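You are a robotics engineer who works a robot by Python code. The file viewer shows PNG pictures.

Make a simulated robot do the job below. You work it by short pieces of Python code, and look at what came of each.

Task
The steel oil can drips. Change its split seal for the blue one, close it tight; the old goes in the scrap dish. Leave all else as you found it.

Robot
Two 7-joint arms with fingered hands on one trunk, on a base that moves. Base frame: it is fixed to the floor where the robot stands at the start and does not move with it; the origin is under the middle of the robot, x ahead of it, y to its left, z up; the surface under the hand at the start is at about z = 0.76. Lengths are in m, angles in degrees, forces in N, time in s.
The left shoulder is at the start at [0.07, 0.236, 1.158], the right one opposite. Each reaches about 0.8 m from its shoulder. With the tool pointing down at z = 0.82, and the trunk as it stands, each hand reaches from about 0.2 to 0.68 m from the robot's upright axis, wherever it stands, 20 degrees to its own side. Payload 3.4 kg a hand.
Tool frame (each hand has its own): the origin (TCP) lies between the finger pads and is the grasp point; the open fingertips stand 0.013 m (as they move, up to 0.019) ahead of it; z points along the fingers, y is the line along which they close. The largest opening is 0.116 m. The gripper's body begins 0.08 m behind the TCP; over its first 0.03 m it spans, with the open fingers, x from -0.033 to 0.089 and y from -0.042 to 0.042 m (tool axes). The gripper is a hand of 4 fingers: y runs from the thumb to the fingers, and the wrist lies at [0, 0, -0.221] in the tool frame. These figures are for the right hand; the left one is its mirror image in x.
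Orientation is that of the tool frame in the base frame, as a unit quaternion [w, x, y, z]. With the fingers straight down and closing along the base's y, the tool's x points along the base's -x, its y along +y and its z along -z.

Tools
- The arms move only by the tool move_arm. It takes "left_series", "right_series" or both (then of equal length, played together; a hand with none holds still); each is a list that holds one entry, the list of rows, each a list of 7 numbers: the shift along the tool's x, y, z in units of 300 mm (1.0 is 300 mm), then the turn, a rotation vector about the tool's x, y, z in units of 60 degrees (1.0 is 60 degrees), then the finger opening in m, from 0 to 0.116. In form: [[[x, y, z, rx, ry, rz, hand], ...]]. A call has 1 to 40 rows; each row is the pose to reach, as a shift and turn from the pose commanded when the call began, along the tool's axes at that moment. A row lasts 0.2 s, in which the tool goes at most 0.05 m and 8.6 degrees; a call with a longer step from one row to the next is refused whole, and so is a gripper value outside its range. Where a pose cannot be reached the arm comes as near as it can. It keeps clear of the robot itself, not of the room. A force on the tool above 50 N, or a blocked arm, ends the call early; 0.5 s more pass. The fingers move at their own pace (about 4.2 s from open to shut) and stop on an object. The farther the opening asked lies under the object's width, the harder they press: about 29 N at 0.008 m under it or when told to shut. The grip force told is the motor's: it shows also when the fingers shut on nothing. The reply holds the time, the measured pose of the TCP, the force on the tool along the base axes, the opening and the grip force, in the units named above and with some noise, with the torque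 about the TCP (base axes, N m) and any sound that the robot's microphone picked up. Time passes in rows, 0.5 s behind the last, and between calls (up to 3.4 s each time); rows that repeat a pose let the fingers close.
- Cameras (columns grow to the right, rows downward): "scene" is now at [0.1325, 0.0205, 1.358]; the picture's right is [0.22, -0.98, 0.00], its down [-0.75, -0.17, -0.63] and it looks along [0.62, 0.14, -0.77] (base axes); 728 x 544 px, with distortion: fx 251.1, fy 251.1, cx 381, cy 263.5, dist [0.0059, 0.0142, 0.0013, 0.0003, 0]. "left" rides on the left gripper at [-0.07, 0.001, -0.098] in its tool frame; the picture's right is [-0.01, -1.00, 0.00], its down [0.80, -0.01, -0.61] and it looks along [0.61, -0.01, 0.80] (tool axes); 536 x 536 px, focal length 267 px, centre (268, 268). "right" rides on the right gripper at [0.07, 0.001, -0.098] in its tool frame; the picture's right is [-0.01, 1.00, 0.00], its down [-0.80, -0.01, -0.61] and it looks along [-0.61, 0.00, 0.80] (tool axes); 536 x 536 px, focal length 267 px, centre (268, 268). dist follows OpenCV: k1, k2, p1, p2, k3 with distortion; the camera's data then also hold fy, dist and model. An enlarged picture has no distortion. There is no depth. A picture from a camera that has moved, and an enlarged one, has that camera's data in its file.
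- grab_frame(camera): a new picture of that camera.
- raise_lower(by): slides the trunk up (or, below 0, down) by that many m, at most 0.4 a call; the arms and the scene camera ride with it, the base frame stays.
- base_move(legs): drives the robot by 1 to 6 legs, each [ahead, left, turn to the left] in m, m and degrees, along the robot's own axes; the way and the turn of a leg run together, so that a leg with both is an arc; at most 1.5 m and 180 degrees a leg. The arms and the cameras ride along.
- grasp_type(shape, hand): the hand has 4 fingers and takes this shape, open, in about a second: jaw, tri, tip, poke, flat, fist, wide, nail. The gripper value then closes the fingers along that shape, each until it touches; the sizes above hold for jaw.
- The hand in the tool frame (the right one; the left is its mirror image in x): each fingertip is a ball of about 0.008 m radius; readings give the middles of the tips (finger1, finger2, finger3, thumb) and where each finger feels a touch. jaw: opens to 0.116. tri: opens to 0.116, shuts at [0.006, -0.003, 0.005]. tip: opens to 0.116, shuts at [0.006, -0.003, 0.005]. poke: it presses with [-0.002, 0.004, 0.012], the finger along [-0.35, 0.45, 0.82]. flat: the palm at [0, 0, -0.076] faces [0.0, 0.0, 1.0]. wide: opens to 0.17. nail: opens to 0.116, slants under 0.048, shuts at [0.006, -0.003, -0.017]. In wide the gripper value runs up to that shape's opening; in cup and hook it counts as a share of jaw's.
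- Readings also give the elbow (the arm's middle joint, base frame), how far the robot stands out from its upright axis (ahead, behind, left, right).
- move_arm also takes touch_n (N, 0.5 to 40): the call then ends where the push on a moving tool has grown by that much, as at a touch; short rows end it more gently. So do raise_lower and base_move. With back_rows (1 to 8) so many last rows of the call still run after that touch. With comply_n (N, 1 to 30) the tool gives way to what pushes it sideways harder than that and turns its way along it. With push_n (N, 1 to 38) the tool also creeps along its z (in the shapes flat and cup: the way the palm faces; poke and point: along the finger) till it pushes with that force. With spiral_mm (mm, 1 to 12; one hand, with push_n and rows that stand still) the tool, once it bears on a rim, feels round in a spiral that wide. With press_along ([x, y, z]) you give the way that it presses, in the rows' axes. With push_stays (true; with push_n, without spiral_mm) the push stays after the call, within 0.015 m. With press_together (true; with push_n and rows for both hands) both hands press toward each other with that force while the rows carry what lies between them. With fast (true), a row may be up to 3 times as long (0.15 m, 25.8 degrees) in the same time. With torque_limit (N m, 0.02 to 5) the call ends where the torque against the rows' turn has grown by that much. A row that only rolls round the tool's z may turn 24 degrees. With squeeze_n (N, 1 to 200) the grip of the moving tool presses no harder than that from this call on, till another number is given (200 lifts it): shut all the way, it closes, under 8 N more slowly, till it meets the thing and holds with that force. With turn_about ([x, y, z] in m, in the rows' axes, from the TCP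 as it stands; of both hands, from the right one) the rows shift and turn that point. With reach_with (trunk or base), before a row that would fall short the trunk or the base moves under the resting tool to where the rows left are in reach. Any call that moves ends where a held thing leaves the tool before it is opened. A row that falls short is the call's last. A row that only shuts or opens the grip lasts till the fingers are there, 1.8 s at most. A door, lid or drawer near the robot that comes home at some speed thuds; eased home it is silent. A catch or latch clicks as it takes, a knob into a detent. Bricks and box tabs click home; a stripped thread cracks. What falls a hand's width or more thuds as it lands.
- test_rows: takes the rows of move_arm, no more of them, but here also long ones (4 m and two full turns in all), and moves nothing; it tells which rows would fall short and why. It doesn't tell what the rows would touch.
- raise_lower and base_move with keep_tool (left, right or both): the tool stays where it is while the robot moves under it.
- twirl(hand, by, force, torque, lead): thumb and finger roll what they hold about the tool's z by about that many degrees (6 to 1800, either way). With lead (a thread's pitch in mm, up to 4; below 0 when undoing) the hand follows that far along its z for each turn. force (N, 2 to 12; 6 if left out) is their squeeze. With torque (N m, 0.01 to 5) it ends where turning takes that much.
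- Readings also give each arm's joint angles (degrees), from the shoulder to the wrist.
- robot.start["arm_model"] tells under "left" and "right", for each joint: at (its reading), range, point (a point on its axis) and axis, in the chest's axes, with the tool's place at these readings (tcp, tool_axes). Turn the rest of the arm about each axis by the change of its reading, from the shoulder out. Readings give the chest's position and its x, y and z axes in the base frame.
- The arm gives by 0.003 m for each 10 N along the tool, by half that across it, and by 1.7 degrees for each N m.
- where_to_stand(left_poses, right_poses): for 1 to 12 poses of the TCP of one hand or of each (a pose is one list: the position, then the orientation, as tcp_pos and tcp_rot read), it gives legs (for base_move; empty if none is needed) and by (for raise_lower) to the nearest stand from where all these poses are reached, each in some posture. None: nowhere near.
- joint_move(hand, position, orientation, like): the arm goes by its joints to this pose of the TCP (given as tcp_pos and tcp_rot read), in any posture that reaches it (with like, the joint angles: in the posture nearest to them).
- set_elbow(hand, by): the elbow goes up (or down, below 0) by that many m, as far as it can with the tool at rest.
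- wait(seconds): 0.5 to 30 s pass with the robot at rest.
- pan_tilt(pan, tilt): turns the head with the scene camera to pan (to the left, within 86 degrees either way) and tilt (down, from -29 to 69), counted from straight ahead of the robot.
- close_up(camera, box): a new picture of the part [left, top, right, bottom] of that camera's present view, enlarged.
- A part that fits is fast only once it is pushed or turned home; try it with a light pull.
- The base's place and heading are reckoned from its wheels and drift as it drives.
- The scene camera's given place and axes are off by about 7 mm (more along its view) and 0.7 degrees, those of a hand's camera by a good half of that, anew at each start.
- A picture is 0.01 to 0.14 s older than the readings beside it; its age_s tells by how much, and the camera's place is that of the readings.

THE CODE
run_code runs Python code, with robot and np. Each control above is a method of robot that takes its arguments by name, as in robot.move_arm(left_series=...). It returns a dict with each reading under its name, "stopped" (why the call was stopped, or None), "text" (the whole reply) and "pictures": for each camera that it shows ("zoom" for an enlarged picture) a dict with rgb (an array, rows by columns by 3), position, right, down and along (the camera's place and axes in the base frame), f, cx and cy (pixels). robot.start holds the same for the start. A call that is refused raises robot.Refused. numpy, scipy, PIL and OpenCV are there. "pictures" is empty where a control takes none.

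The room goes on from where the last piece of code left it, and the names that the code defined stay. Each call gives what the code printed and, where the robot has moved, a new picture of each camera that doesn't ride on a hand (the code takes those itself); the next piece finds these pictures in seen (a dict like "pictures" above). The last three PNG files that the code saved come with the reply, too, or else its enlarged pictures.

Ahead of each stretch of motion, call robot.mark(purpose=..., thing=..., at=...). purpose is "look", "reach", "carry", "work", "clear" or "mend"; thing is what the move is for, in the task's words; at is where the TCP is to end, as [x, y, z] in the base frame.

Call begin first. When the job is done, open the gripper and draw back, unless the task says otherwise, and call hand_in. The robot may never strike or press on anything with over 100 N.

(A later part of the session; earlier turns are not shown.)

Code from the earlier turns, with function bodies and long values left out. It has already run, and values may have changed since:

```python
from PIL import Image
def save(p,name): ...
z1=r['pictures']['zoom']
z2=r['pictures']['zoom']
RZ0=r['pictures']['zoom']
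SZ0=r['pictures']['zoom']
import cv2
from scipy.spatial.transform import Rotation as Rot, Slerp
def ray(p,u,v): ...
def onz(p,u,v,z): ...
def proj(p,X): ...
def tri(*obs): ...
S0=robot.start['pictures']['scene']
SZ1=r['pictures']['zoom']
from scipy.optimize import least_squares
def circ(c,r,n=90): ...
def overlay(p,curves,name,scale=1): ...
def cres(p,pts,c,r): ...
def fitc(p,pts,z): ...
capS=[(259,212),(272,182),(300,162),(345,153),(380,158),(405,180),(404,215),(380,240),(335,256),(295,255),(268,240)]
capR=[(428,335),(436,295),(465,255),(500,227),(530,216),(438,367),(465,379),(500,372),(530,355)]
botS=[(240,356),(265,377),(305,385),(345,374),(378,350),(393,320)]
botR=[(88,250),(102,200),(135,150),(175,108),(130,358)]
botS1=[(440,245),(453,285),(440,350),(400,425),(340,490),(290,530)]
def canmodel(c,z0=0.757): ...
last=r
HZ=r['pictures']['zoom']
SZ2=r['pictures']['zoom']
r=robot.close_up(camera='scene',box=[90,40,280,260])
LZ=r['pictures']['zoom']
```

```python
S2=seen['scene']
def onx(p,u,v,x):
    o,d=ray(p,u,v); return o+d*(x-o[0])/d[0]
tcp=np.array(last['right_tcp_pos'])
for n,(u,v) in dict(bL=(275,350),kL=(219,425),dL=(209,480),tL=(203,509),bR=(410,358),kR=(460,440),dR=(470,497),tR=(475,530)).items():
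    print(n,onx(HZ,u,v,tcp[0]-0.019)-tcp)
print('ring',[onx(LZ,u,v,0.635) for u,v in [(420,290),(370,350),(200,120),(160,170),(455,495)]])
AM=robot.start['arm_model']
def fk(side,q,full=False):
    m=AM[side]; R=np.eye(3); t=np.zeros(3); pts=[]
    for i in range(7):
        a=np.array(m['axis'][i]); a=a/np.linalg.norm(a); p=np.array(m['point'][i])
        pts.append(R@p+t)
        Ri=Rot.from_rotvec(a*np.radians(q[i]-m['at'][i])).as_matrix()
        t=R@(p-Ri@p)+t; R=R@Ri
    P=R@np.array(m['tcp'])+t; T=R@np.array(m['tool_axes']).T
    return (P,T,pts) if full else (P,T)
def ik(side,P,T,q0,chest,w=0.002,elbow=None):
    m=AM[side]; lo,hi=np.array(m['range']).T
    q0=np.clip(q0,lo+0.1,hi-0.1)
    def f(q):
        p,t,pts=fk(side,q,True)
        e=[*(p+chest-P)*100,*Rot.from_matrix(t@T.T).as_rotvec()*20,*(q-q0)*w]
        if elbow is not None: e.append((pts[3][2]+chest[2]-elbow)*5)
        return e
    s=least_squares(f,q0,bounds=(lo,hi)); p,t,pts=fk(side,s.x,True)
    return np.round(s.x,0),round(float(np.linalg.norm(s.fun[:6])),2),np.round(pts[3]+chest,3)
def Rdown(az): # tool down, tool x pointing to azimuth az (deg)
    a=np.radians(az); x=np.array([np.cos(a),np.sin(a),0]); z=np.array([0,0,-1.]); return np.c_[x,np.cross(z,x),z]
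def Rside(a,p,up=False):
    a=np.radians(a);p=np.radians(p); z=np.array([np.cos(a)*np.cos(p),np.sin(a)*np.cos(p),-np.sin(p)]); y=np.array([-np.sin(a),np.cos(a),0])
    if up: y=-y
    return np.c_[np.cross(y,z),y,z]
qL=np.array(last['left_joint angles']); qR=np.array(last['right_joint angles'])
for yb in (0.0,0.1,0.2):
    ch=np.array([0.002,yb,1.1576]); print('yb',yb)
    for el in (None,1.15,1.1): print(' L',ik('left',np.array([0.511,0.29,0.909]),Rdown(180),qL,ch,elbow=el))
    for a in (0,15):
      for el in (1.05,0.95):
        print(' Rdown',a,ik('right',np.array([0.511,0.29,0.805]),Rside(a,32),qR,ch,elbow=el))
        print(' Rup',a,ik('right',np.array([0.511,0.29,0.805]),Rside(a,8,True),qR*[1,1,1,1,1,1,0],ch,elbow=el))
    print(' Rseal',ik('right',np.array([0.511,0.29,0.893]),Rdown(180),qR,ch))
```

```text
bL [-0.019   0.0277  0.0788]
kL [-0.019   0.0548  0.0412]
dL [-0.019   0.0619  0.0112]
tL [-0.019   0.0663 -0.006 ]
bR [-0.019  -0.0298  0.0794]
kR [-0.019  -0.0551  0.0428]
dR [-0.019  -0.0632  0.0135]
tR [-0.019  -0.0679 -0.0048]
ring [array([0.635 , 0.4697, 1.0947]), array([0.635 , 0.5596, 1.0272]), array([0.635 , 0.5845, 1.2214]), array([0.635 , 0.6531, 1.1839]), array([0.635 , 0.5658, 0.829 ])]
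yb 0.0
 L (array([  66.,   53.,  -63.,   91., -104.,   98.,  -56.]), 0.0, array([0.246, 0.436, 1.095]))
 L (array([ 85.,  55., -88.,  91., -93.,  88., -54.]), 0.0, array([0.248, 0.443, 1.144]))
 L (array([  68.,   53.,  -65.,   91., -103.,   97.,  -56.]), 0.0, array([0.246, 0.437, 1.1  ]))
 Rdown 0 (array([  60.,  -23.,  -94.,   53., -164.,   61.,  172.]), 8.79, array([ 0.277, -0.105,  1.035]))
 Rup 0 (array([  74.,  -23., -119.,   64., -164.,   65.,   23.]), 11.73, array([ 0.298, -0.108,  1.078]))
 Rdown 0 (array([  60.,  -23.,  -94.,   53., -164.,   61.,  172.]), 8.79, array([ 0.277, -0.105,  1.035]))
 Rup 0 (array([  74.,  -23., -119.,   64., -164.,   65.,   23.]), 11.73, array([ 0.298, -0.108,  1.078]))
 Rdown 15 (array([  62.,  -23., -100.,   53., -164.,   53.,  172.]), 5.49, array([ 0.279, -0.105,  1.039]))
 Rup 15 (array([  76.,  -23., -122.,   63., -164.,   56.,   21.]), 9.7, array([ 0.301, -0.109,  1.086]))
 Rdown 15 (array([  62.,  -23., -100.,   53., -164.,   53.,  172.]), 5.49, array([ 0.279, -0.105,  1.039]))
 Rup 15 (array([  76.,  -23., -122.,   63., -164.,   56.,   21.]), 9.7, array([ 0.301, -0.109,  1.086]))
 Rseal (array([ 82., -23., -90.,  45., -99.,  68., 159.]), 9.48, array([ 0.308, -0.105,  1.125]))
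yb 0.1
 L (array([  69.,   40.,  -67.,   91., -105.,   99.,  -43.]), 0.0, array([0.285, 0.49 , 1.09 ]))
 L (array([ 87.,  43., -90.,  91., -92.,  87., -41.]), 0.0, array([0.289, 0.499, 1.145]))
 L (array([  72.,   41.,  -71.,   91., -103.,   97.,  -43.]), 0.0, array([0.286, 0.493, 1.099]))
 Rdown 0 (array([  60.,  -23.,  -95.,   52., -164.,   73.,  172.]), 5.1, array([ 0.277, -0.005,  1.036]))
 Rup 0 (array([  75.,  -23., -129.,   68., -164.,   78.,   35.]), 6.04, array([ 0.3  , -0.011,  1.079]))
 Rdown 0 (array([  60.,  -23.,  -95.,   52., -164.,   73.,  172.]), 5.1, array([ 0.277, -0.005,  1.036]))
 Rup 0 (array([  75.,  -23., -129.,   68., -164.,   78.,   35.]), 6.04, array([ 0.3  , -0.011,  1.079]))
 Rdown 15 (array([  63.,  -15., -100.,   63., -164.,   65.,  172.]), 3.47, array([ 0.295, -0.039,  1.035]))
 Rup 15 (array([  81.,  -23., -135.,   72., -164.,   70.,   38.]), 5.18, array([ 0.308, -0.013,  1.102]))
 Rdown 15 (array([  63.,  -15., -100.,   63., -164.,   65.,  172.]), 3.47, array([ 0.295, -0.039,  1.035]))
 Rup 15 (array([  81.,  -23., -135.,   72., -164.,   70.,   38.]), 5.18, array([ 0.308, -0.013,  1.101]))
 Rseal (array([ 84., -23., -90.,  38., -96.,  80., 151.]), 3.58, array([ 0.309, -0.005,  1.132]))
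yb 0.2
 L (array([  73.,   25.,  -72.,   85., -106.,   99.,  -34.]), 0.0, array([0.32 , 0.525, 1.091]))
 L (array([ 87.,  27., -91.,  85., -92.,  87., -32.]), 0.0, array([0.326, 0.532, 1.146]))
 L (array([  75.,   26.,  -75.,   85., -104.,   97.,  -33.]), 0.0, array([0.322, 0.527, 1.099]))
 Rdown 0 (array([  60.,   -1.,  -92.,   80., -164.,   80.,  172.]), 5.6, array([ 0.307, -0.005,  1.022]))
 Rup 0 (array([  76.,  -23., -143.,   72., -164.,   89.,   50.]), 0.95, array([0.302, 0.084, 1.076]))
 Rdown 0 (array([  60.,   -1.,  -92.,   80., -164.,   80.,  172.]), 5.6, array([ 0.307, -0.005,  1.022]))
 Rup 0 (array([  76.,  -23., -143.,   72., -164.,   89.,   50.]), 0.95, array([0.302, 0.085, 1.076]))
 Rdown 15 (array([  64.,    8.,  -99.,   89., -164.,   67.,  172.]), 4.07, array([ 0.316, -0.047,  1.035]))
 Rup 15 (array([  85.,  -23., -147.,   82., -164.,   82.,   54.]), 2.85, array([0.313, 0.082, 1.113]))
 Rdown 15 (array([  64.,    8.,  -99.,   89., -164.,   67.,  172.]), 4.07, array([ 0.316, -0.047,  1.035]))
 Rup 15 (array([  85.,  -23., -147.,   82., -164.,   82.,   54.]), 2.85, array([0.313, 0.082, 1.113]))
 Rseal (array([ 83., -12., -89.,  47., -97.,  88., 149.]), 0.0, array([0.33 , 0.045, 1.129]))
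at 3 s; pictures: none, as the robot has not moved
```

```python
qF=np.array([50,0,-70,80,10,-80,0.])
for yb in (0.18,0.22,0.27):
    ch=np.array([0.002,yb,1.1576]); print('yb',yb)
    for a in (0,10):
      for el in (1.05,0.98):
        print(' Rdown',a,ik('right',np.array([0.511,0.29,0.805]),Rside(a,32),qF,ch,elbow=el))
      print('   pre',a,ik('right',np.array([0.511,0.29,0.805])-0.1*Rside(a,32)[:,2],Rside(a,32),qF,ch))
      print(' Rup',a,ik('right',np.array([0.511,0.29,0.805]),Rside(a,8,True),qF+[0,0,0,0,0,0,-150],ch))
      print('  unflipped',a,ik('right',np.array([0.511,0.29,0.805]),Rside(a,35),np.array([20,0,-50,80,-150,60,150.]),ch))
    print(' Rseal',ik('right',np.array([0.511,0.29,0.893]),Rdown(180),np.array([80,-10,-90,47,85,-88,-30.]),ch))
    print(' L',ik('left',np.array([0.511,0.29,0.909]),Rdown(180),qL,ch,elbow=1.15))
import inspect
print([m for m in dir(robot) if not m.startswith('_')])
```

```text
yb 0.18
 Rdown 0 (array([  68.,   -9., -113.,   76.,   13.,  -81.,   21.]), 0.0, array([0.311, 0.012, 1.046]))
 Rdown 0 (array([ 49.,  -5., -92.,  76.,  -9., -81.,   3.]), 0.0, array([ 0.273, -0.005,  0.98 ]))
   pre 0 (array([  48.,   -3.,  -94.,   96.,  -10., -100.,    2.]), 0.0, array([ 0.27 , -0.013,  0.975]))
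 Rup 0 (array([  49.,  -11., -111.,   62.,  -27.,  -86., -155.]), 0.0, array([0.263, 0.022, 0.979]))
  unflipped 0 (array([  60.,   -5.,  -92.,   74., -164.,   80.,  172.]), 4.69, array([ 0.302, -0.003,  1.021]))
 Rdown 10 (array([  68.,   -2., -112.,   83.,    8.,  -74.,   16.]), 0.0, array([ 0.319, -0.021,  1.047]))
 Rdown 10 (array([ 50.,   2., -93.,  83.,  -8., -73.,  -2.]), 0.0, array([ 0.279, -0.038,  0.98 ]))
   pre 10 (array([ 49.,   7., -94., 107., -10., -92.,  -3.]), 0.0, array([ 0.275, -0.06 ,  0.975]))
 Rup 10 (array([  52.,   -3., -112.,   72.,  -31.,  -79., -155.]), 0.0, array([ 0.276, -0.015,  0.981]))
  unflipped 10 (array([  62.,    1.,  -96.,   82., -164.,   72.,  172.]), 3.56, array([ 0.31 , -0.033,  1.026]))
 Rseal (array([ 84., -18., -89.,  38.,  84., -87., -34.]), 0.0, array([0.32 , 0.053, 1.132]))
 L (array([ 87.,  30., -91.,  87., -92.,  87., -33.]), 0.0, array([0.32 , 0.527, 1.146]))
yb 0.22
 Rdown 0 (array([  68.,   -1., -112.,   85.,   10.,  -82.,   21.]), 0.0, array([0.32 , 0.012, 1.047]))
 Rdown 0 (array([ 50.,   4., -93.,  85.,  -8., -82.,   4.]), 0.0, array([ 0.279, -0.006,  0.979]))
   pre 0 (array([  47.,    5.,  -94.,  105.,  -11., -101.,    2.]), 0.0, array([ 0.271, -0.013,  0.971]))
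 Rup 0 (array([  51.,   -2., -110.,   73.,  -28.,  -88., -156.]), 0.0, array([0.274, 0.021, 0.977]))
  unflipped 0 (array([  59.,    4.,  -91.,   85., -164.,   80.,  172.]), 4.77, array([ 0.306, -0.008,  1.017]))
 Rdown 10 (array([  68.,    6., -112.,   92.,    5.,  -74.,   16.]), 0.0, array([ 0.321, -0.021,  1.047]))
 Rdown 10 (array([ 50.,  10., -93.,  92.,  -9., -73.,  -2.]), 0.0, array([ 0.279, -0.038,  0.98 ]))
   pre 10 (array([ 48.,  15., -94., 114., -11., -91.,  -4.]), 0.0, array([ 0.27 , -0.061,  0.974]))
 Rup 10 (array([  52.,    5., -111.,   81.,  -33.,  -79., -155.]), 0.0, array([ 0.281, -0.015,  0.982]))
  unflipped 10 (array([  62.,    9.,  -95.,   91., -164.,   72.,  172.]), 3.67, array([ 0.311, -0.035,  1.027]))
 Rseal (array([ 84.,  -6., -89.,  54.,  84., -88., -30.]), 0.0, array([0.337, 0.04 , 1.129]))
 L (array([ 87.,  23., -91.,  83., -92.,  87., -31.]), 0.0, array([0.332, 0.536, 1.146]))
yb 0.27
 Rdown 0 (array([  68.,   10., -112.,   95.,    6.,  -82.,   21.]), 0.0, array([0.321, 0.012, 1.047]))
 Rdown 0 (array([ 49.,  14., -92.,  95.,  -9., -82.,   4.]), 0.0, array([ 0.276, -0.006,  0.979]))
   pre 0 (array([  46.,   16.,  -93.,  115.,  -12., -100.,    1.]), 0.0, array([ 0.265, -0.014,  0.97 ]))
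 Rup 0 (array([  51.,    8., -110.,   84.,  -31.,  -88., -155.]), 0.0, array([0.278, 0.021, 0.978]))
  unflipped 0 (array([  59.,   15.,  -90.,   95., -164.,   80.,  172.]), 4.75, array([ 0.303, -0.009,  1.017]))
 Rdown 10 (array([  68.,   17., -112.,  100.,    1.,  -73.,   15.]), 0.0, array([ 0.316, -0.021,  1.047]))
 Rdown 10 (array([ 48.,  20., -91., 100., -10., -72.,  -3.]), 0.0, array([ 0.268, -0.036,  0.98 ]))
   pre 10 (array([ 46.,  26., -92., 123., -12., -89.,  -5.]), 0.0, array([ 0.256, -0.062,  0.978]))
 Rup 10 (array([  53.,   15., -111.,   90.,  -37.,  -79., -155.]), 0.0, array([ 0.279, -0.014,  0.985]))
  unflipped 10 (array([  62.,   20.,  -95.,  100., -164.,   70.,  172.]), 3.74, array([ 0.305, -0.034,  1.032]))
 Rseal (array([ 83.,   5., -89.,  67.,  84., -88., -28.]), 0.0, array([0.343, 0.036, 1.127]))
 L (array([ 88.,  14., -92.,  76., -92.,  87., -28.]), 0.0, array([0.342, 0.543, 1.147]))
['Refused', 'start']
at 3 s; pictures: none, as the robot has not moved
```

```python
for dz in (-0.1,-0.16):
  for xb,yb in ((0.0,0.22),(-0.04,0.27)):
    ch=np.array([xb,yb,1.1576+dz]); print('dz',dz,'xb',xb,'yb',yb)
    for a in (5,15):
        print('  grip',a,ik('right',np.array([0.511,0.29,0.807]),Rside(a,34),np.array([70,0,-85,80,-140,70,150.]),ch))
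        print('   pre',a,ik('right',np.array([0.511,0.29,0.807])-0.08*Rside(a,34)[:,2],Rside(a,34),np.array([70,0,-85,80,-140,70,150.]),ch))
    print(' Rseal',ik('right',np.array([0.511,0.29,0.893]),Rdown(180),qR,ch), ik('right',np.array([0.511,0.29,0.98]),Rdown(180),qR,ch))
    print(' L',ik('left',np.array([0.511,0.29,0.909]),Rdown(180),qL,ch),ik('left',np.array([0.511,0.29,1.0]),Rdown(180),qL,ch))
```

```text
dz -0.1 xb 0.0 yb 0.22
  grip 5 (array([  66.,    9.,  -87.,  100., -164.,   88.,  172.]), 2.14, array([ 0.319, -0.032,  0.948]))
   pre 5 (array([  65.,    9.,  -84.,  115., -164.,  103.,  172.]), 2.25, array([ 0.318, -0.032,  0.944]))
  grip 15 (array([  69.,   15.,  -92.,  106., -164.,   78.,  172.]), 1.03, array([ 0.321, -0.061,  0.96 ]))
   pre 15 (array([  68.,   18.,  -88.,  123., -164.,   92.,  172.]), 0.91, array([ 0.317, -0.076,  0.958]))
 Rseal (array([ 93.,  -7., -83.,  52., -92.,  97., 150.]), 0.0, array([0.335, 0.044, 1.076])) (array([102., -12., -78.,  42., -88., 105., 146.]), 0.0, array([0.322, 0.065, 1.12 ]))
 L (array([-66., 147.,  72.,  95., -71.,  76., -32.]), 3.89, array([0.294, 0.58 , 1.15 ])) (array([-66., 147.,  86.,  90., -70.,  90., -32.]), 4.25, array([0.292, 0.579, 1.157]))
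dz -0.1 xb -0.04 yb 0.27
  grip 5 (array([  68.,   18.,  -88.,  102., -164.,   80.,  172.]), 1.25, array([ 0.277, -0.026,  0.956]))
   pre 5 (array([  66.,   20.,  -84.,  119., -164.,   95.,  172.]), 1.22, array([ 0.273, -0.037,  0.953]))
  grip 15 (array([  72.,   24.,  -94.,  106., -164.,   69.,  172.]), 0.31, array([ 0.275, -0.054,  0.974]))
   pre 15 (array([  71.,   30.,  -89.,  124., -164.,   82.,  172.]), 0.06, array([ 0.265, -0.08 ,  0.974]))
 Rseal (array([ 93.,  -3., -83.,  48., -92.,  97., 141.]), 0.0, array([0.299, 0.075, 1.076])) (array([103.,  -9., -79.,  36., -90., 105., 136.]), 0.0, array([0.286, 0.101, 1.121]))
 L (array([-66., 147.,  71.,  95., -72.,  67., -32.]), 8.27, array([0.254, 0.63 , 1.15 ])) (array([100.,   0., -72.,  46., -95., 111., -43.]), 0.01, array([0.295, 0.478, 1.117]))
dz -0.16 xb 0.0 yb 0.22
  grip 5 (array([  69.,    8.,  -84.,  105., -164.,   94.,  172.]), 0.56, array([ 0.326, -0.03 ,  0.903]))
   pre 5 (array([  68.,    6.,  -79.,  118., -164.,  109.,  172.]), 0.46, array([ 0.325, -0.021,  0.901]))
  grip 15 (array([  70.,   15.,  -85.,  110., -163.,   84.,  169.]), 0.0, array([ 0.324, -0.061,  0.909]))
   pre 15 (array([  73.,   17.,  -83.,  125., -159.,   97.,  171.]), 0.0, array([ 0.327, -0.069,  0.922]))
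 Rseal (array([ 99., -10., -79.,  47., -89., 103., 147.]), 0.0, array([0.328, 0.056, 1.046])) (array([111., -21., -76.,  22., -87., 111., 136.]), 0.0, array([0.294, 0.106, 1.093]))
 L (array([-66., 147.,  81.,  92., -70.,  86., -32.]), 3.96, array([0.293, 0.579, 1.095])) (array([-62., 147.,  90.,  87., -68.,  95., -33.]), 5.29, array([0.284, 0.579, 1.113]))
dz -0.16 xb -0.04 yb 0.27
  grip 5 (array([  71.,   18.,  -84.,  107., -163.,   86.,  171.]), 0.0, array([ 0.283, -0.027,  0.913]))
   pre 5 (array([  71.,   19.,  -80.,  121., -160.,  101.,  172.]), 0.0, array([ 0.283, -0.03 ,  0.917]))
  grip 15 (array([  70.,   25.,  -82.,  110., -160.,   76.,  163.]), 0.0, array([ 0.274, -0.056,  0.911]))
   pre 15 (array([  72.,   29.,  -79.,  127., -156.,   88.,  166.]), 0.0, array([ 0.27 , -0.075,  0.924]))
 Rseal (array([ 99.,  -6., -80.,  41., -90., 103., 138.]), 0.0, array([0.292, 0.089, 1.047])) (array([111., -20., -78.,  12., -90., 110., 124.]), 0.34, array([0.255, 0.153, 1.094]))
 L (array([ 96.,   3., -72.,  51., -96., 108., -41.]), 0.0, array([0.299, 0.489, 1.038])) (array([110.,  -8., -71.,  28., -95., 115., -52.]), 0.01, array([0.276, 0.439, 1.097]))
at 3 s; pictures: none, as the robot has not moved
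```

```python
ch=np.array([0.052,0.162,1.1576])
for a in (-35,-50):
    for up in (True,):
        T=Rside(a,30,up)
        print(a,up,ik('left',np.array([0.511,0.29,0.803]),T,np.array([30,50,-40,100,-30,50,70.]),ch),ik('left',np.array([0.511,0.29,0.803])-0.11*T[:,2],T,np.array([30,50,-40,100,-30,50,70.]),ch))
for z in (0.89,1.0): print(ik('right',np.array([0.511,0.29,z]),Rdown(180),qR,ch))
def show(r,keys=None):
    global last; last=r
    print('t',r['t'],'stopped',r['stopped'])
    for s in ('left','right'):
        print(s,r[s+'_tcp_pos'],r[s+'_tcp_rot'],'F',r[s+'_ft_force'],'T',r[s+'_wrist_torque'],'gap',r[s+'_finger_gap'],'g',r[s+'_gripper_force'],'q',r[s+'_joint angles'],'el',r[s+'_elbow'])
    known=('t:','left_tcp','right_tcp','left_ft_force:','right_ft_force:','left_wrist_torque:','right_wrist_torque:','left_finger','right_finger','left_gripper','right_gripper','left_shape','right_shape','left_joint','right_joint','left_elbow','right_elbow','chest axes','trunk travel','head pan')
    for l in r['text'].split('\n'):
        if not l.startswith(known): print('  ',l)
robot.mark(purpose='reach',thing='steel oil can',at=[0.588,0.215,1.089])
r=robot.base_move(legs=[[0.05,0.16,0]]); show(r)
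S3=robot.grab_frame(camera='scene')['pictures']['scene']
def zoom(cam,X,half,name=None,P=None):
    P=P or robot.grab_frame(camera=cam)['pictures'][cam]
    u,v=proj(P,X); H,W=P['rgb'].shape[:2]; hw=half*W/H
    u=min(max(u,hw),W-hw); v=min(max(v,half),H-half)
    z=robot.close_up(camera=cam,box=[int(round(u-hw)),int(round(v-half)),int(round(u+hw)),int(round(v+half))])['pictures']['zoom']
    if name: save(z,name)
    return z
SZ3=zoom('scene',[0.511,0.28,0.86],45,'a.png')
SZ4=zoom('scene',[0.45,0.22,0.76],80,'b.png')
R1=robot.grab_frame(camera='right')['pictures']['right']
RZ1=zoom('right',[0.511,0.28,0.87],90,'c.png')
```

```text
-35 True (array([ -18.,   27.,  -13.,  120., -143.,   36.,   71.]), 0.0, array([0.072, 0.515, 0.915])) (array([ 10.,  90., -60., 140., -35., -23.,   6.]), 0.0, array([0.138, 0.669, 1.135]))
-50 True (array([   2.,   55.,  -36.,  113., -111.,   21.,   62.]), 0.0, array([0.15 , 0.611, 0.99 ])) (array([ 36.,  91., -79., 129.,   8.,   5., -39.]), 0.04, array([0.137, 0.67 , 1.145]))
(array([ 83., -14., -90.,  55., -97.,  88., 159.]), 0.0, array([0.376, 0.017, 1.126]))
(array([ 94., -14., -82.,  54., -91.,  98., 159.]), 0.0, array([0.376, 0.02 , 1.18 ]))
t 5.6 stopped None
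left [0.323, 0.5836, 1.0901] [-0.001, 0.002, 1.0, 0.001] F [0.4, 0.7, -0.2] T [0.0, -0.03, -0.02] gap 0.1156 g 0.1 q [58.0, 119.9, -34.6, 127.6, -61.1, 100.7, -72.0] el [0.0315, 0.6493, 1.2411]
right [0.5923, 0.2215, 1.0879] [-0.001, 0.001, 1.0, 0.0] F [-0.4, 0.2, -0.1] T [0.0, 0.0, -0.03] gap 0.1161 g 0.1 q [104.2, -13.6, -78.5, 32.8, -89.2, 106.0, 137.8] el [0.3727, 0.0227, 1.2275]
   robot x, y, heading: [0.0536, 0.1697, -0.3]
   stands out: [0.589, 0.263, 0.554, 0.298]
   chest position: [0.0538, 0.1701, 1.1572]
at 6 s; pictures: scene, a.png, b.png, c.png
```

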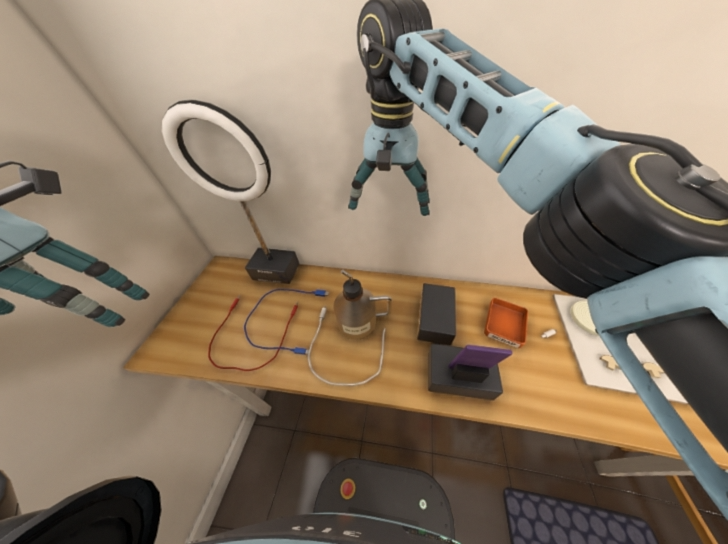

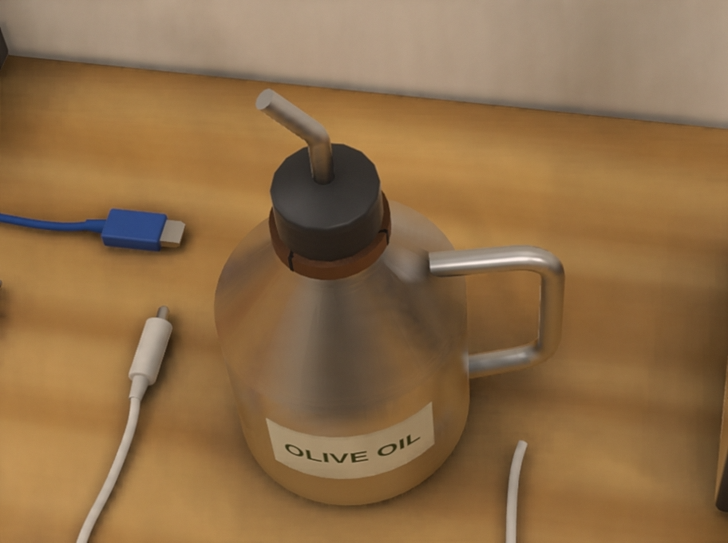

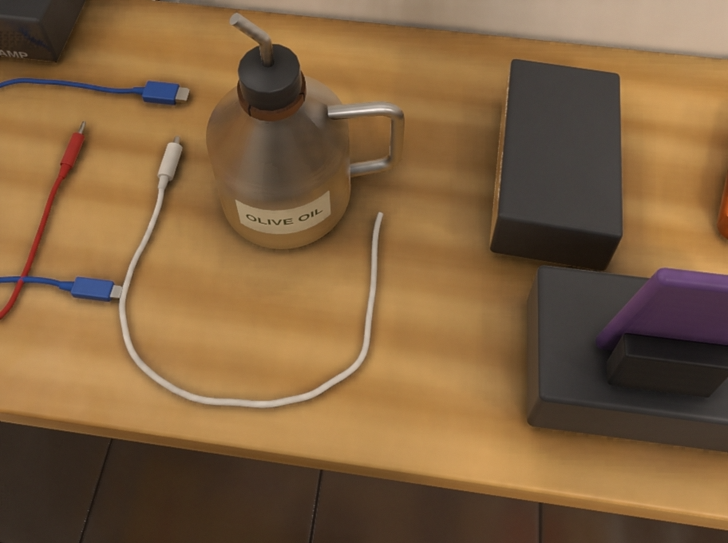

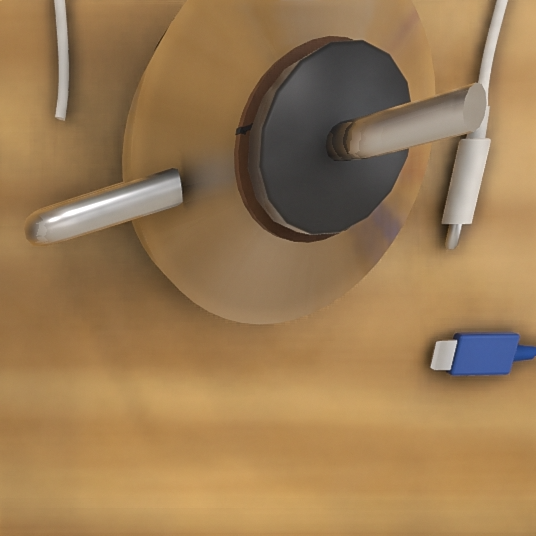

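```python
print('spout tip',tri((SZ3,264,100),(RZ1,475,105)), tri((SZ3,264,100),(RZ1,475,105),(SZ2,224,169)))
print('spout base',tri((SZ3,322,177),(RZ1,344,141)))
print('cable end',tri((SZ3,523,443),(RZ1,61,119)),tri((RZ0,41,198),(RZ1,61,119)))
print('split',tri((SZ3,386,230),(RZ1,243,130)),tri((RZ0,366,271),(RZ1,243,130)))
capS=[(271,192),(280,165),(300,150),(335,144),(362,153),(378,180),(372,205),(352,222),(320,229),(290,220)]
capR=[(260,150),(268,105),(290,68),(325,44),(360,40),(390,56),(407,85),(407,160),(392,195),(355,228),(320,233),(287,220),(265,190)]
for z in (0.91,0.915,0.92): print(z,fitc(SZ3,capS,z),fitc(RZ1,capR,z))
print(fitc(SZ3,[(250,450),(285,487),(345,505),(410,489),(455,448),(468,410)],0.757))
print(fitc(RZ1,[(134,160),(145,235),(190,300),(260,324),(330,305),(390,245),(435,100),(420,20),(180,5)],0.835))
for n,(u,v) in dict(cab1=(374,290),cab2=(364,355),st1=(530,425),bx=(491,250),spot=(450,330),loopc=(250,330),bplug=(92,290),wplug=(170,160)).items(): print(n,onz(SZ4,u,v,0.757))
print('card',tri((SZ4,662,270),(z2,197,241)))
```

```text
spout tip (array([0.509 , 0.3065, 0.9627]), [0.0009, 0.0009]) (array([0.5084, 0.3071, 0.9635]), [0.0002, 0.0019, 0.0019])
spout base (array([0.5127, 0.2913, 0.917 ]), [0.0005, 0.0005])
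cable end (array([0.4984, 0.214 , 0.7589]), [0.0005, 0.0005]) (array([0.4985, 0.2143, 0.7562]), [0.0003, 0.0003])
split (array([0.5091, 0.2683, 0.8931]), [0.0003, 0.0003]) (array([0.5091, 0.2701, 0.8784]), [0.0007, 0.0007])
0.91 (array([0.5143, 0.2916, 0.0199]), 0.0003) (array([0.5127, 0.2904, 0.0202]), 0.0007)
0.915 (array([0.5107, 0.2904, 0.0197]), 0.0003) (array([0.5129, 0.2892, 0.0198]), 0.0007)
0.92 (array([0.5071, 0.2892, 0.0194]), 0.0003) (array([0.5131, 0.2879, 0.0195]), 0.0007)
(array([0.5114, 0.2905, 0.051 ]), 0.0003)
(array([0.5121, 0.2907, 0.0509]), 0.0008)
cab1 [0.4389 0.211  0.757 ]
cab2 [0.3926 0.2118 0.757 ]
st1 [0.3634 0.0983 0.757 ]
bx [0.4812 0.1284 0.757 ]
spot [0.4177 0.1545 0.757 ]
loopc [0.3986 0.2934 0.757 ]
bplug [0.4111 0.413  0.757 ]
wplug [0.5229 0.3882 0.757 ]
card (array([0.381 , 0.0649, 0.9663]), [0.0003, 0.0003])
at 6 s; pictures: none, as the robot has not moved
```

```python
from scipy.interpolate import PchipInterpolator
def q2R(q): return Rot.from_quat([q[1],q[2],q[3],q[0]]).as_matrix()
def R2q(R): x,y,z,w=Rot.from_matrix(R).as_quat(); return [float(w),float(x),float(y),float(z)]
CMD={}
def sync(side,r=None,gap=None):
    r=r or last; g=gap if gap is not None else (CMD[side][2] if side in CMD else 0.116)
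    CMD[side]=(np.array(r[side+'_tcp_pos'],float),q2R(r[side+'_tcp_rot']),g)
def path(side,wps,n=None,v=0.04,w=7.0,start=None):
    """wps: list of (P,R,gap); smooth eased path from the commanded pose"""
    K=[start or CMD[side]]+[(np.array(p,float),R,g) for p,R,g in wps]
    d=[max(np.linalg.norm(b[0]-a[0])/v,np.degrees(Rot.from_matrix(a[1].T@b[1]).magnitude())/w,1e-3) for a,b in zip(K,K[1:])]
    s=np.r_[0,np.cumsum(d)]
    fp=PchipInterpolator(s,np.array([k[0] for k in K])); fr=Slerp(s,Rot.from_matrix(np.array([k[1] for k in K])))
    n=n or max(2,int(np.ceil(s[-1]*1.2)))
    t=np.arange(1,n+1)/n; u=np.clip((0.6*t+0.4*(3*t*t-2*t**3))*s[-1],0,s[-1])
    return [(fp(x),fr(x).as_matrix(),float(np.interp(x,s,[k[2] for k in K]))) for x in u]
def rows(side,poses):
    P0,R0,_=CMD[side]; out=[]; prev=np.zeros(3)
    for P,R,g in poses:
        rv=Rot.from_matrix(R0.T@R).as_rotvec(); a=np.linalg.norm(rv)
        if a>1e-6:
            c=[rv+k*2*np.pi*rv/a for k in (-1,0,1)]; rv=min(c,key=lambda x:np.linalg.norm(x-prev))
        prev=rv
        out.append([float(x) for x in (*(R0.T@(P-P0))/0.3,*np.degrees(rv)/60,g)])
    return [out]
def pad(L,R):
    if L and R:
        n=max(len(L),len(R)); L=L+[L[-1]]*(n-len(L)); R=R+[R[-1]]*(n-len(R))
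    return L,R
def args(L,R):
    L,R=pad(L,R); k={}
    if L: k['left_series']=rows('left',L)
    if R: k['right_series']=rows('right',R)
    return k
def test(L=None,R=None): print(robot.test_rows(**args(L,R))['text'])
def go(L=None,R=None,**kw):
    r=robot.move_arm(**args(L,R),**kw); show(r)
    for s,X in (('left',L),('right',R)):
        if X:
            if r['stopped'] or any(k in kw for k in ('push_n','comply_n')): sync(s,r,X[-1][2])
            else: CMD[s]=X[-1]
    return r
sync('left');sync('right')
C=np.array([0.5123,0.2903])
TL=Rside(-70,30,True); GL=np.array([*C,0.803])
Lp=path('left',[(GL-0.11*TL[:,2],TL,0.116)])
Rp=path('right',[([*C,1.0],Rdown(180),0.066)],n=len(Lp))
print(len(Lp)); test(Lp,Rp)
ch=np.array(last['chest position']); q=np.array(last['left_joint angles'])
for P,T,g in Lp:
    q,e,el=ik('left',P,T,q,ch); print(P,q,e,el)
print(ik('left',GL,TL,q,ch))
```

```text
21
every row is in reach
left fingertips at the last pose, as now bent (base frame): [[0.415, 0.361, 0.84], [0.421, 0.344, 0.873], [0.545, 0.389, 0.873], [0.539, 0.407, 0.84]]
right fingertips at the last pose, as now bent (base frame): [[0.491, 0.355, 0.995], [0.529, 0.355, 0.995], [0.529, 0.223, 0.996], [0.491, 0.223, 0.996]]
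[0.3279 0.5772 1.0829] [ 55. 117. -34. 126. -61. 100. -68.] 0.0 [0.043 0.654 1.241]
[0.3336 0.5699 1.0745] [ 53. 116. -34. 125. -60.  99. -64.] 0.0 [0.053 0.658 1.239]
[0.3399 0.5616 1.0651] [ 51. 114. -34. 124. -59.  98. -59.] 0.0 [0.063 0.661 1.237]
[0.3469 0.5526 1.0548] [ 49. 111. -34. 123. -59.  97. -54.] 0.0 [0.074 0.665 1.232]
[0.3544 0.5428 1.0437] [ 47. 109. -35. 122. -58.  96. -49.] 0.0 [0.084 0.668 1.225]
[0.3623 0.5325 1.0319] [ 45. 106. -36. 120. -57.  94. -44.] 0.0 [0.095 0.671 1.218]
[0.3706 0.5217 1.0196] [ 44. 104. -37. 119. -56.  92. -39.] 0.0 [0.104 0.673 1.21 ]
[0.3792 0.5105 1.0069] [ 42. 102. -38. 118. -55.  89. -34.] 0.0 [0.112 0.675 1.202]
[0.388  0.4991 0.9939] [ 41. 100. -39. 116. -54.  86. -30.] 0.0 [0.119 0.676 1.195]
[0.3969 0.4875 0.9807] [ 39.  98. -41. 115. -53.  82. -26.] 0.0 [0.125 0.677 1.188]
[0.4058 0.4759 0.9674] [ 38.  97. -43. 114. -52.  78. -22.] 0.0 [0.131 0.678 1.181]
[0.4147 0.4643 0.9542] [ 37.  95. -45. 113. -50.  74. -19.] 0.0 [0.136 0.678 1.173]
[0.4235 0.4529 0.9412] [ 35.  93. -47. 113. -49.  69. -16.] 0.0 [0.14  0.678 1.166]
[0.4321 0.4417 0.9285] [ 34.  92. -48. 112. -47.  65. -13.] 0.0 [0.144 0.678 1.159]
[0.4404 0.4309 0.9162] [ 32.  90. -50. 111. -45.  60. -11.] 0.0 [0.148 0.678 1.151]
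[0.4484 0.4206 0.9044] [ 31.  89. -51. 111. -44.  55.  -8.] 0.0 [0.151 0.677 1.143]
[0.4559 0.4109 0.8933] [ 30.  87. -52. 110. -42.  51.  -7.] 0.0 [0.155 0.676 1.135]
[0.4628 0.4018 0.883 ] [ 28.  85. -53. 110. -41.  47.  -5.] 0.0 [0.158 0.675 1.127]
[0.4692 0.3935 0.8736] [ 27.  84. -54. 110. -39.  43.  -4.] 0.0 [0.16  0.674 1.119]
[0.4748 0.3862 0.8652] [ 26.  82. -55. 109. -38.  39.  -3.] 0.0 [0.163 0.672 1.112]
[0.4797 0.3798 0.858 ] [ 25.  81. -55. 109. -37.  36.  -2.] 0.0 [0.165 0.67  1.105]
(array([ 35.,  61., -67., 101., -55.,  28.,  11.]), 0.0, array([0.219, 0.631, 1.037]))
at 6 s; pictures: scene
```

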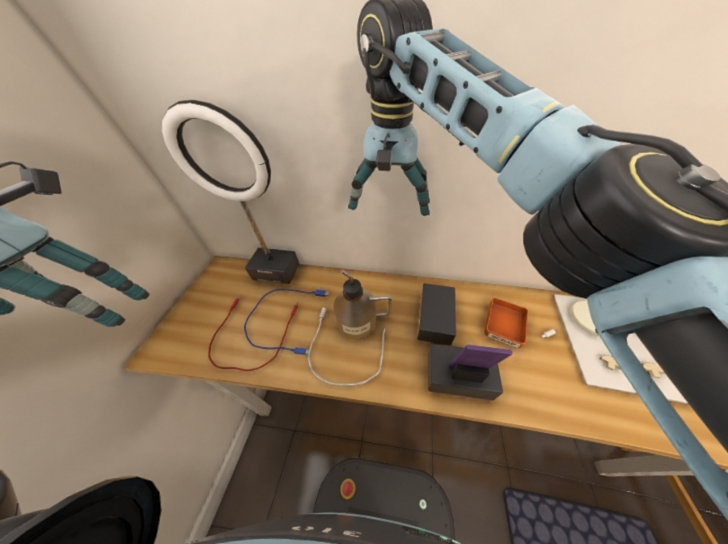

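```python
robot.mark(purpose='reach',thing='steel oil can and its cap',at=[*C,0.909])
r=go(Lp,Rp)
L1=robot.grab_frame(camera='left')['pictures']['left']; save(L1,'a.png')
LZ1=zoom('left',[*C,0.915],80,'b.png',L1)
R2=robot.grab_frame(camera='right')['pictures']['right']
RZ2=zoom('right',[*C,0.915],80,'c.png',R2)
```

```text
t 11.0 stopped None
left [0.4794, 0.3802, 0.8593] [0.288, 0.709, -0.496, 0.41] F [-0.7, 0.7, 0.0] T [-0.01, 0.01, -0.04] gap 0.1156 g 0.0 q [24.4, 81.7, -54.8, 110.5, -36.5, 35.3, -1.6] el [0.1633, 0.6731, 1.1072]
right [0.5087, 0.2888, 1.0005] [0.0, 0.001, 1.0, 0.0] F [1.0, -1.0, 0.3] T [-0.01, 0.0, 0.01] gap 0.0653 g 0.0 q [93.9, -11.0, -82.0, 60.2, -90.3, 98.2, 161.4] el [0.3854, 0.0136, 1.1788]
   left joints allow a turn about the tool's z of: [190.0, -180.0]
   right joints allow a turn about the tool's z of: [10.0, -330.0]
   robot x, y, heading: [0.0536, 0.1697, -0.3]
   stands out: [0.506, 0.263, 0.571, 0.296]
   chest position: [0.0548, 0.171, 1.1568]
at 11 s; pictures: scene, a.png, b.png, c.png
```

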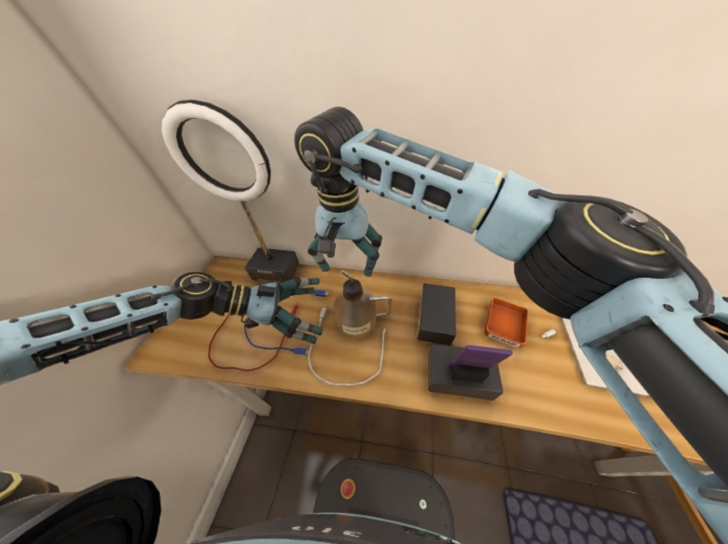

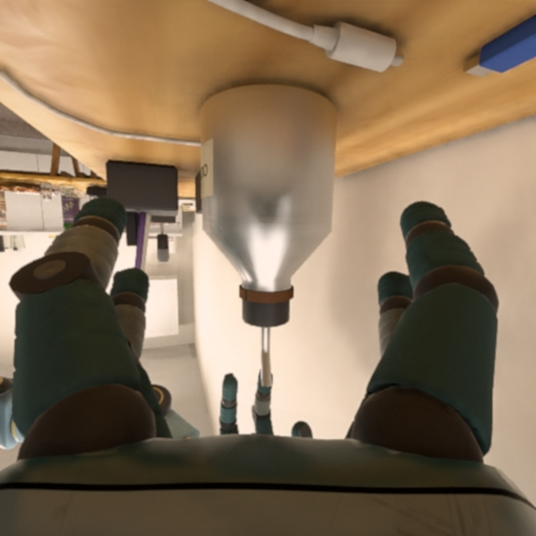

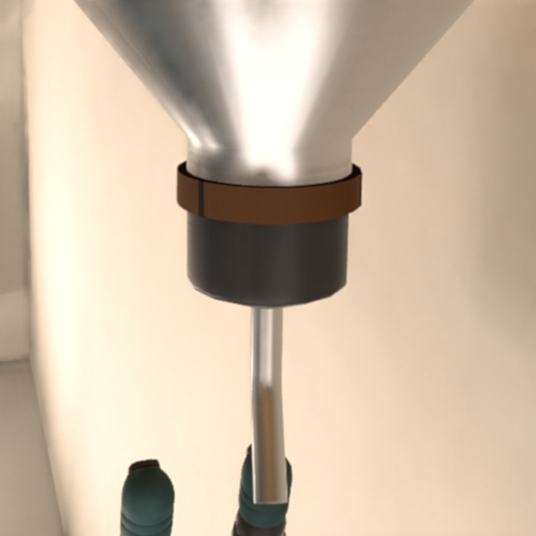

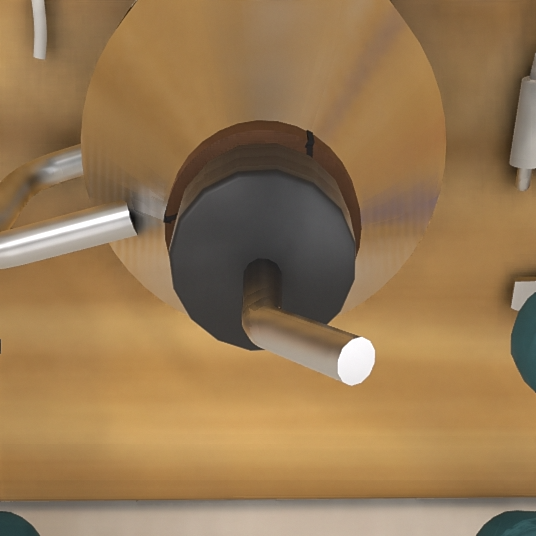

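```python
capR=[(171,260),(180,222),(200,192),(235,173),(270,169),(305,178),(335,200),(352,235),(355,270),(343,305),(250,349),(212,336),(183,305)]
for z in (0.91,0.913,0.916): print(z,fitc(RZ2,capR,z))
def onvert(p,u,v,c,off=0):
    # point on vertical plane through c (shifted toward camera by off), facing camera
    o,d=ray(p,u,v); n=np.array([*(np.array(c)-o[:2]),0]); n/=np.linalg.norm(n)
    return o+d*((np.array([*c,0])-o)@n-off)/(d@n)
for n,(u,v,off) in dict(capL=(188,250,0),capR=(347,250,0),sealL=(177,188,0),sealR=(361,190,0),neckL=(187,155,0),neckR=(352,155,0),sealbot=(268,186,.023),sealtop=(268,223,.023),captop=(268,307,.02)).items(): print(n,onvert(LZ1,u,v,C,off))
for n,(u,v,off) in dict(bL=(201,130,0),bR=(336,130,0),bot=(268,84,.05),sh=(331,231,0)).items(): print(n,onvert(L1,u,v,C,off))
print(L1['position'],R2['position'],last['right_fingertips'])
```

```text
0.91 (array([0.5135, 0.2889, 0.0202]), 0.0003)
0.913 (array([0.5123, 0.289 , 0.0198]), 0.0003)
0.916 (array([0.5111, 0.289 , 0.0195]), 0.0003)
capL [0.4935 0.2834 0.9106]
capR [0.5303 0.2969 0.9103]
sealL [0.491  0.2825 0.895 ]
sealR [0.5332 0.2979 0.8952]
neckL [0.4934 0.2834 0.8868]
neckR [0.531  0.2971 0.8865]
sealbot [0.5041 0.3118 0.8893]
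sealtop [0.5041 0.3118 0.8976]
captop [0.5053 0.309  0.9177]
bL [0.4647 0.2729 0.7701]
bR [0.5608 0.308  0.769 ]
bot [0.495  0.3372 0.7631]
sh [0.56   0.3077 0.8449]
[0.4391 0.491  0.8474] [0.4405 0.2902 1.0983] [[0.0186, 0.0413, 0.0053], [-0.0187, 0.0407, 0.0045], [-0.019, -0.0406, 0.0047], [0.0191, -0.0412, 0.0051]]
at 11 s; pictures: none, as the robot has not moved
```

```python
C=np.array([0.512,0.2895]); GL=np.array([*C,0.805])
sync('left');sync('right')
Lp=path('left',[(GL,TL,0.116)],n=8); Lp+= [(GL,TL,0.088)]*2
Rp=path('right',[([*C,0.911],Rdown(180),0.048)],n=8)
r=go(Lp,Rp)
print(r['left_fingertips'])
R3=robot.grab_frame(camera='right')['pictures']['right']; save(R3,'a.png')
SZ5=zoom('scene',[*C,0.86],55,'b.png')
L2=robot.grab_frame(camera='left')['pictures']['left']; save(L2,'c.png')
```

```text
t 14.2 stopped None
left [0.5109, 0.2875, 0.8045] [0.29, 0.709, -0.497, 0.409] F [1.7, -0.8, 0.5] T [-0.01, 0.03, 0.0] gap 0.0976 g 11.8 q [32.5, 61.2, -64.8, 102.5, -58.1, 28.0, 14.0] el [0.2149, 0.6309, 1.0342]
right [0.5123, 0.2928, 0.9124] [-0.001, 0.001, 1.0, 0.0] F [-0.4, 0.2, 0.2] T [0.04, 0.01, 0.02] gap 0.0474 g 0.1 q [85.7, -11.3, -88.5, 59.6, -94.9, 89.9, 160.8] el [0.3831, 0.0126, 1.1379]
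   left_mean force: [1.24, 0.98, -0.02]
   left_touch: [[-0.0186, 0.0495, 0.0037], [0.0188, 0.0493, -0.0166], [0.0188, -0.05, -0.021], [-0.0178, -0.0497, 0.0031]]
   right_mean force: [0.12, 0.14, -0.28]
   left joints allow a turn about the tool's z of: [190.0, -240.0]
   right joints allow a turn about the tool's z of: [10.0, -330.0]
   robot x, y, heading: [0.0536, 0.1697, -0.3]
   stands out: [0.53, 0.263, 0.537, 0.296]
   chest position: [0.0551, 0.1707, 1.158]
[[-0.0194, 0.0547, 0.005], [0.0193, 0.0548, 0.0054], [0.018, -0.0581, 0.0049], [-0.019, -0.0558, 0.0044]]
at 14 s; pictures: scene, a.png, b.png, c.png
```

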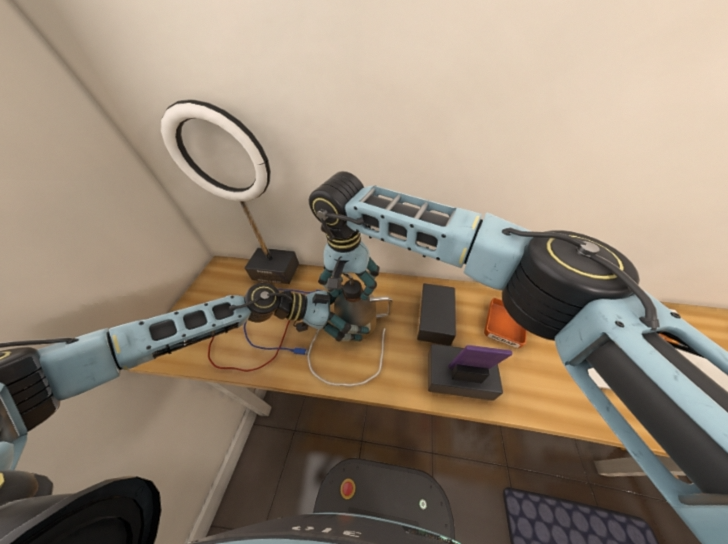

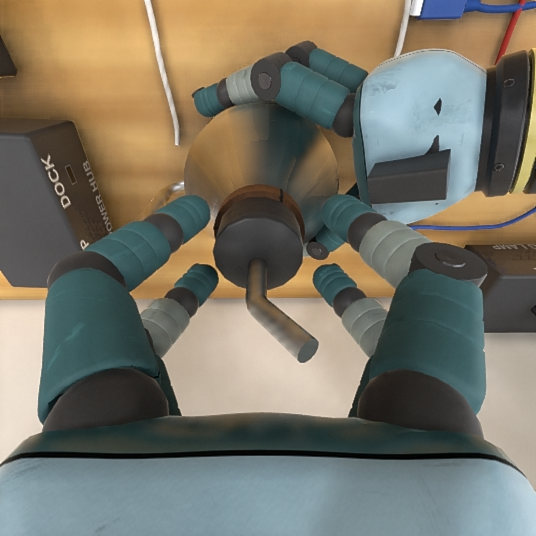

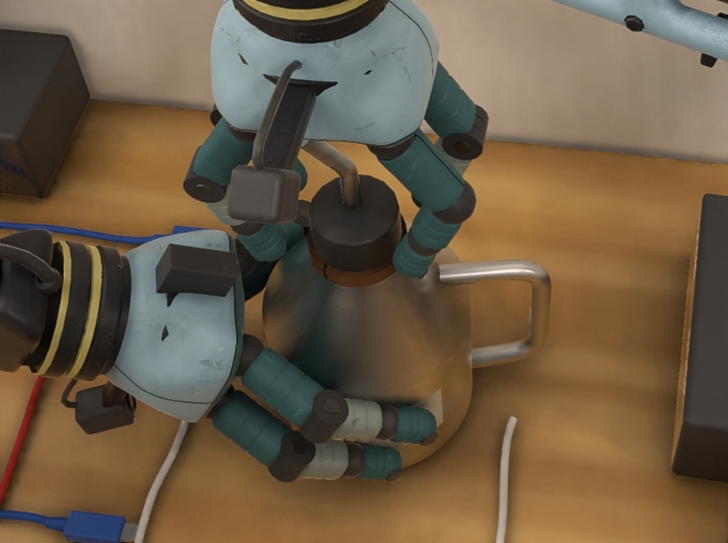

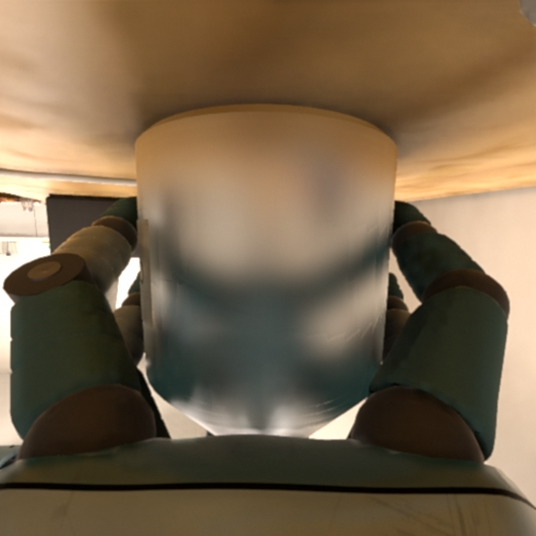

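```python
r=robot.close_up(camera='right',box=[168,160,368,360]); RZ3=r['pictures']['zoom']; print(r.keys())
def ball(p,X,r):
    d=X-p['position']; d/=np.linalg.norm(d); a=np.cross(d,p['down']); a/=np.linalg.norm(a); b=np.cross(d,a); t=np.linspace(0,2*np.pi,40)
    return X+r*(np.outer(np.cos(t),a)+np.outer(np.sin(t),b))
def tips(side,r=None):
    r=r or last; return np.array(r[side+'_tcp_pos'])+np.array(r[side+'_fingertips'])@q2R(r[side+'_tcp_rot']).T
overlay(RZ3,[circ([*C,0.913],0.02),circ([*C,0.893],0.0225)]+[ball(RZ3,X,0.008) for X in tips('right')],'a.png',2)
T=q2R(last['right_tcp_rot']); print(T.T@(RZ3['position']-last['right_tcp_pos']),T.T@(R3['position']-last['right_tcp_pos']))
for i in range(4):
    p=robot.grab_frame(camera='right')['pictures']['right']; print(p['position'],p['along'])
```

```text
dict_keys(['stopped', 'text', '2.68 times; it has an f, cx and cy of its own', 'pictures'])
[ 0.0688 -0.0003 -0.0982] [ 0.0688 -0.0003 -0.0982]
[0.4437 0.2926 1.0107] [ 0.6053 -0.0084 -0.796 ]
[0.4437 0.2926 1.0107] [ 0.6053 -0.0084 -0.796 ]
[0.4437 0.2926 1.0107] [ 0.6053 -0.0084 -0.796 ]
[0.4437 0.2926 1.0107] [ 0.6053 -0.0084 -0.796 ]
at 14 s; pictures: a.png
```

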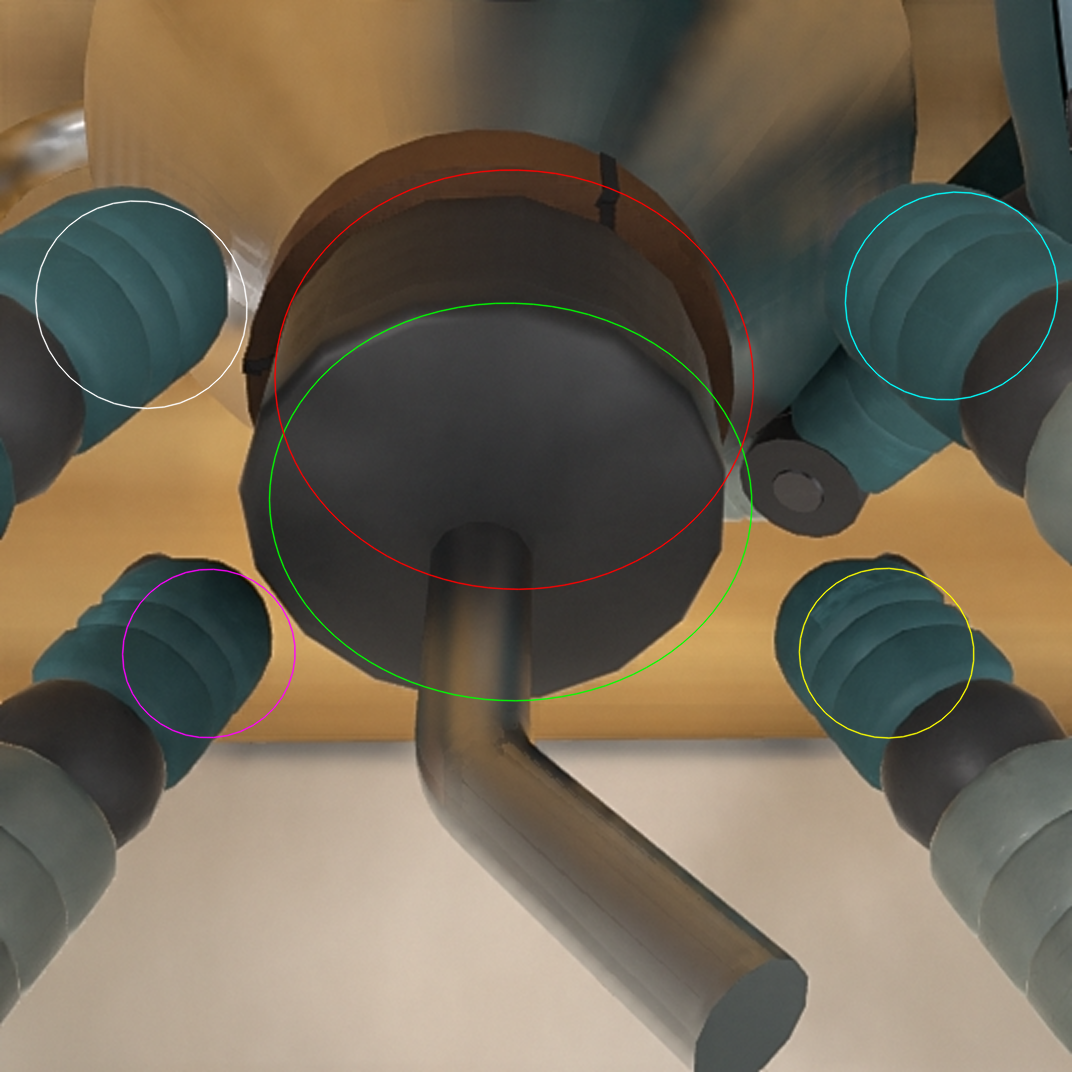

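```python
def fix(p):
    q=dict(p); q['position']=np.array(p['position'])+0.0017*np.array(p['right'])+0.0008*np.array(p['down']); return q
sync('right')
G=np.array([0.5128,0.2890,0.911])
r=go(None,[(G,Rdown(180),0.04),(G,Rdown(180),0.012),(G,Rdown(180),0.012),(G,Rdown(180),0.012)])
print(r['right_fingertips'],r['left_fingertips'])
RZ4=fix(robot.close_up(camera='right',box=[168,160,368,360])['pictures']['zoom']); save(RZ4,'a.png')
z=zoom('scene',[*C,0.88],45,'b.png')
```

```text
t 16.5 stopped None
left [0.5106, 0.2877, 0.8046] [0.289, 0.708, -0.498, 0.409] F [-0.9, -0.9, 0.0] T [0.04, -0.08, -0.04] gap 0.0949 g 25.5 q [32.5, 61.3, -64.9, 102.7, -58.3, 27.9, 14.0] el [0.2149, 0.6309, 1.0342]
right [0.514, 0.2876, 0.91] [0.0, -0.004, 1.0, 0.001] F [1.3, 0.3, -0.3] T [0.06, -0.03, 0.01] gap 0.0206 g 28.5 q [85.4, -9.8, -88.7, 61.5, -95.1, 89.4, 160.7] el [0.3832, 0.0089, 1.1359]
   left_mean force: [-1.06, -1.39, 0.13]
   left_touch: [[-0.0188, 0.0488, 0.0041], [0.019, 0.0485, -0.0168], [0.0186, -0.05, -0.0179], [-0.019, -0.0504, 0.0035]]
   right_mean force: [1.91, 0.41, -0.11]
   right_touch: [[0.0164, 0.0176, 0.0037], [-0.0132, 0.0129, 0.0092], [-0.0132, -0.0062, 0.0019], [0.0174, -0.0135, 0.0058]]
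   right joints allow a turn about the tool's z of: [10.0, -330.0]
   robot x, y, heading: [0.0536, 0.1697, -0.3]
   stands out: [0.528, 0.263, 0.537, 0.295]
   chest position: [0.0552, 0.1706, 1.158]
[[0.0185, 0.0203, 0.0041], [-0.0194, 0.0125, 0.0038], [-0.0189, -0.0087, 0.0022], [0.0197, -0.0155, 0.003]] [[-0.0187, 0.0532, 0.006], [0.0192, 0.0543, 0.0058], [0.0193, -0.0561, 0.0051], [-0.0185, -0.0547, 0.0046]]
at 17 s; pictures: scene, a.png, b.png
```

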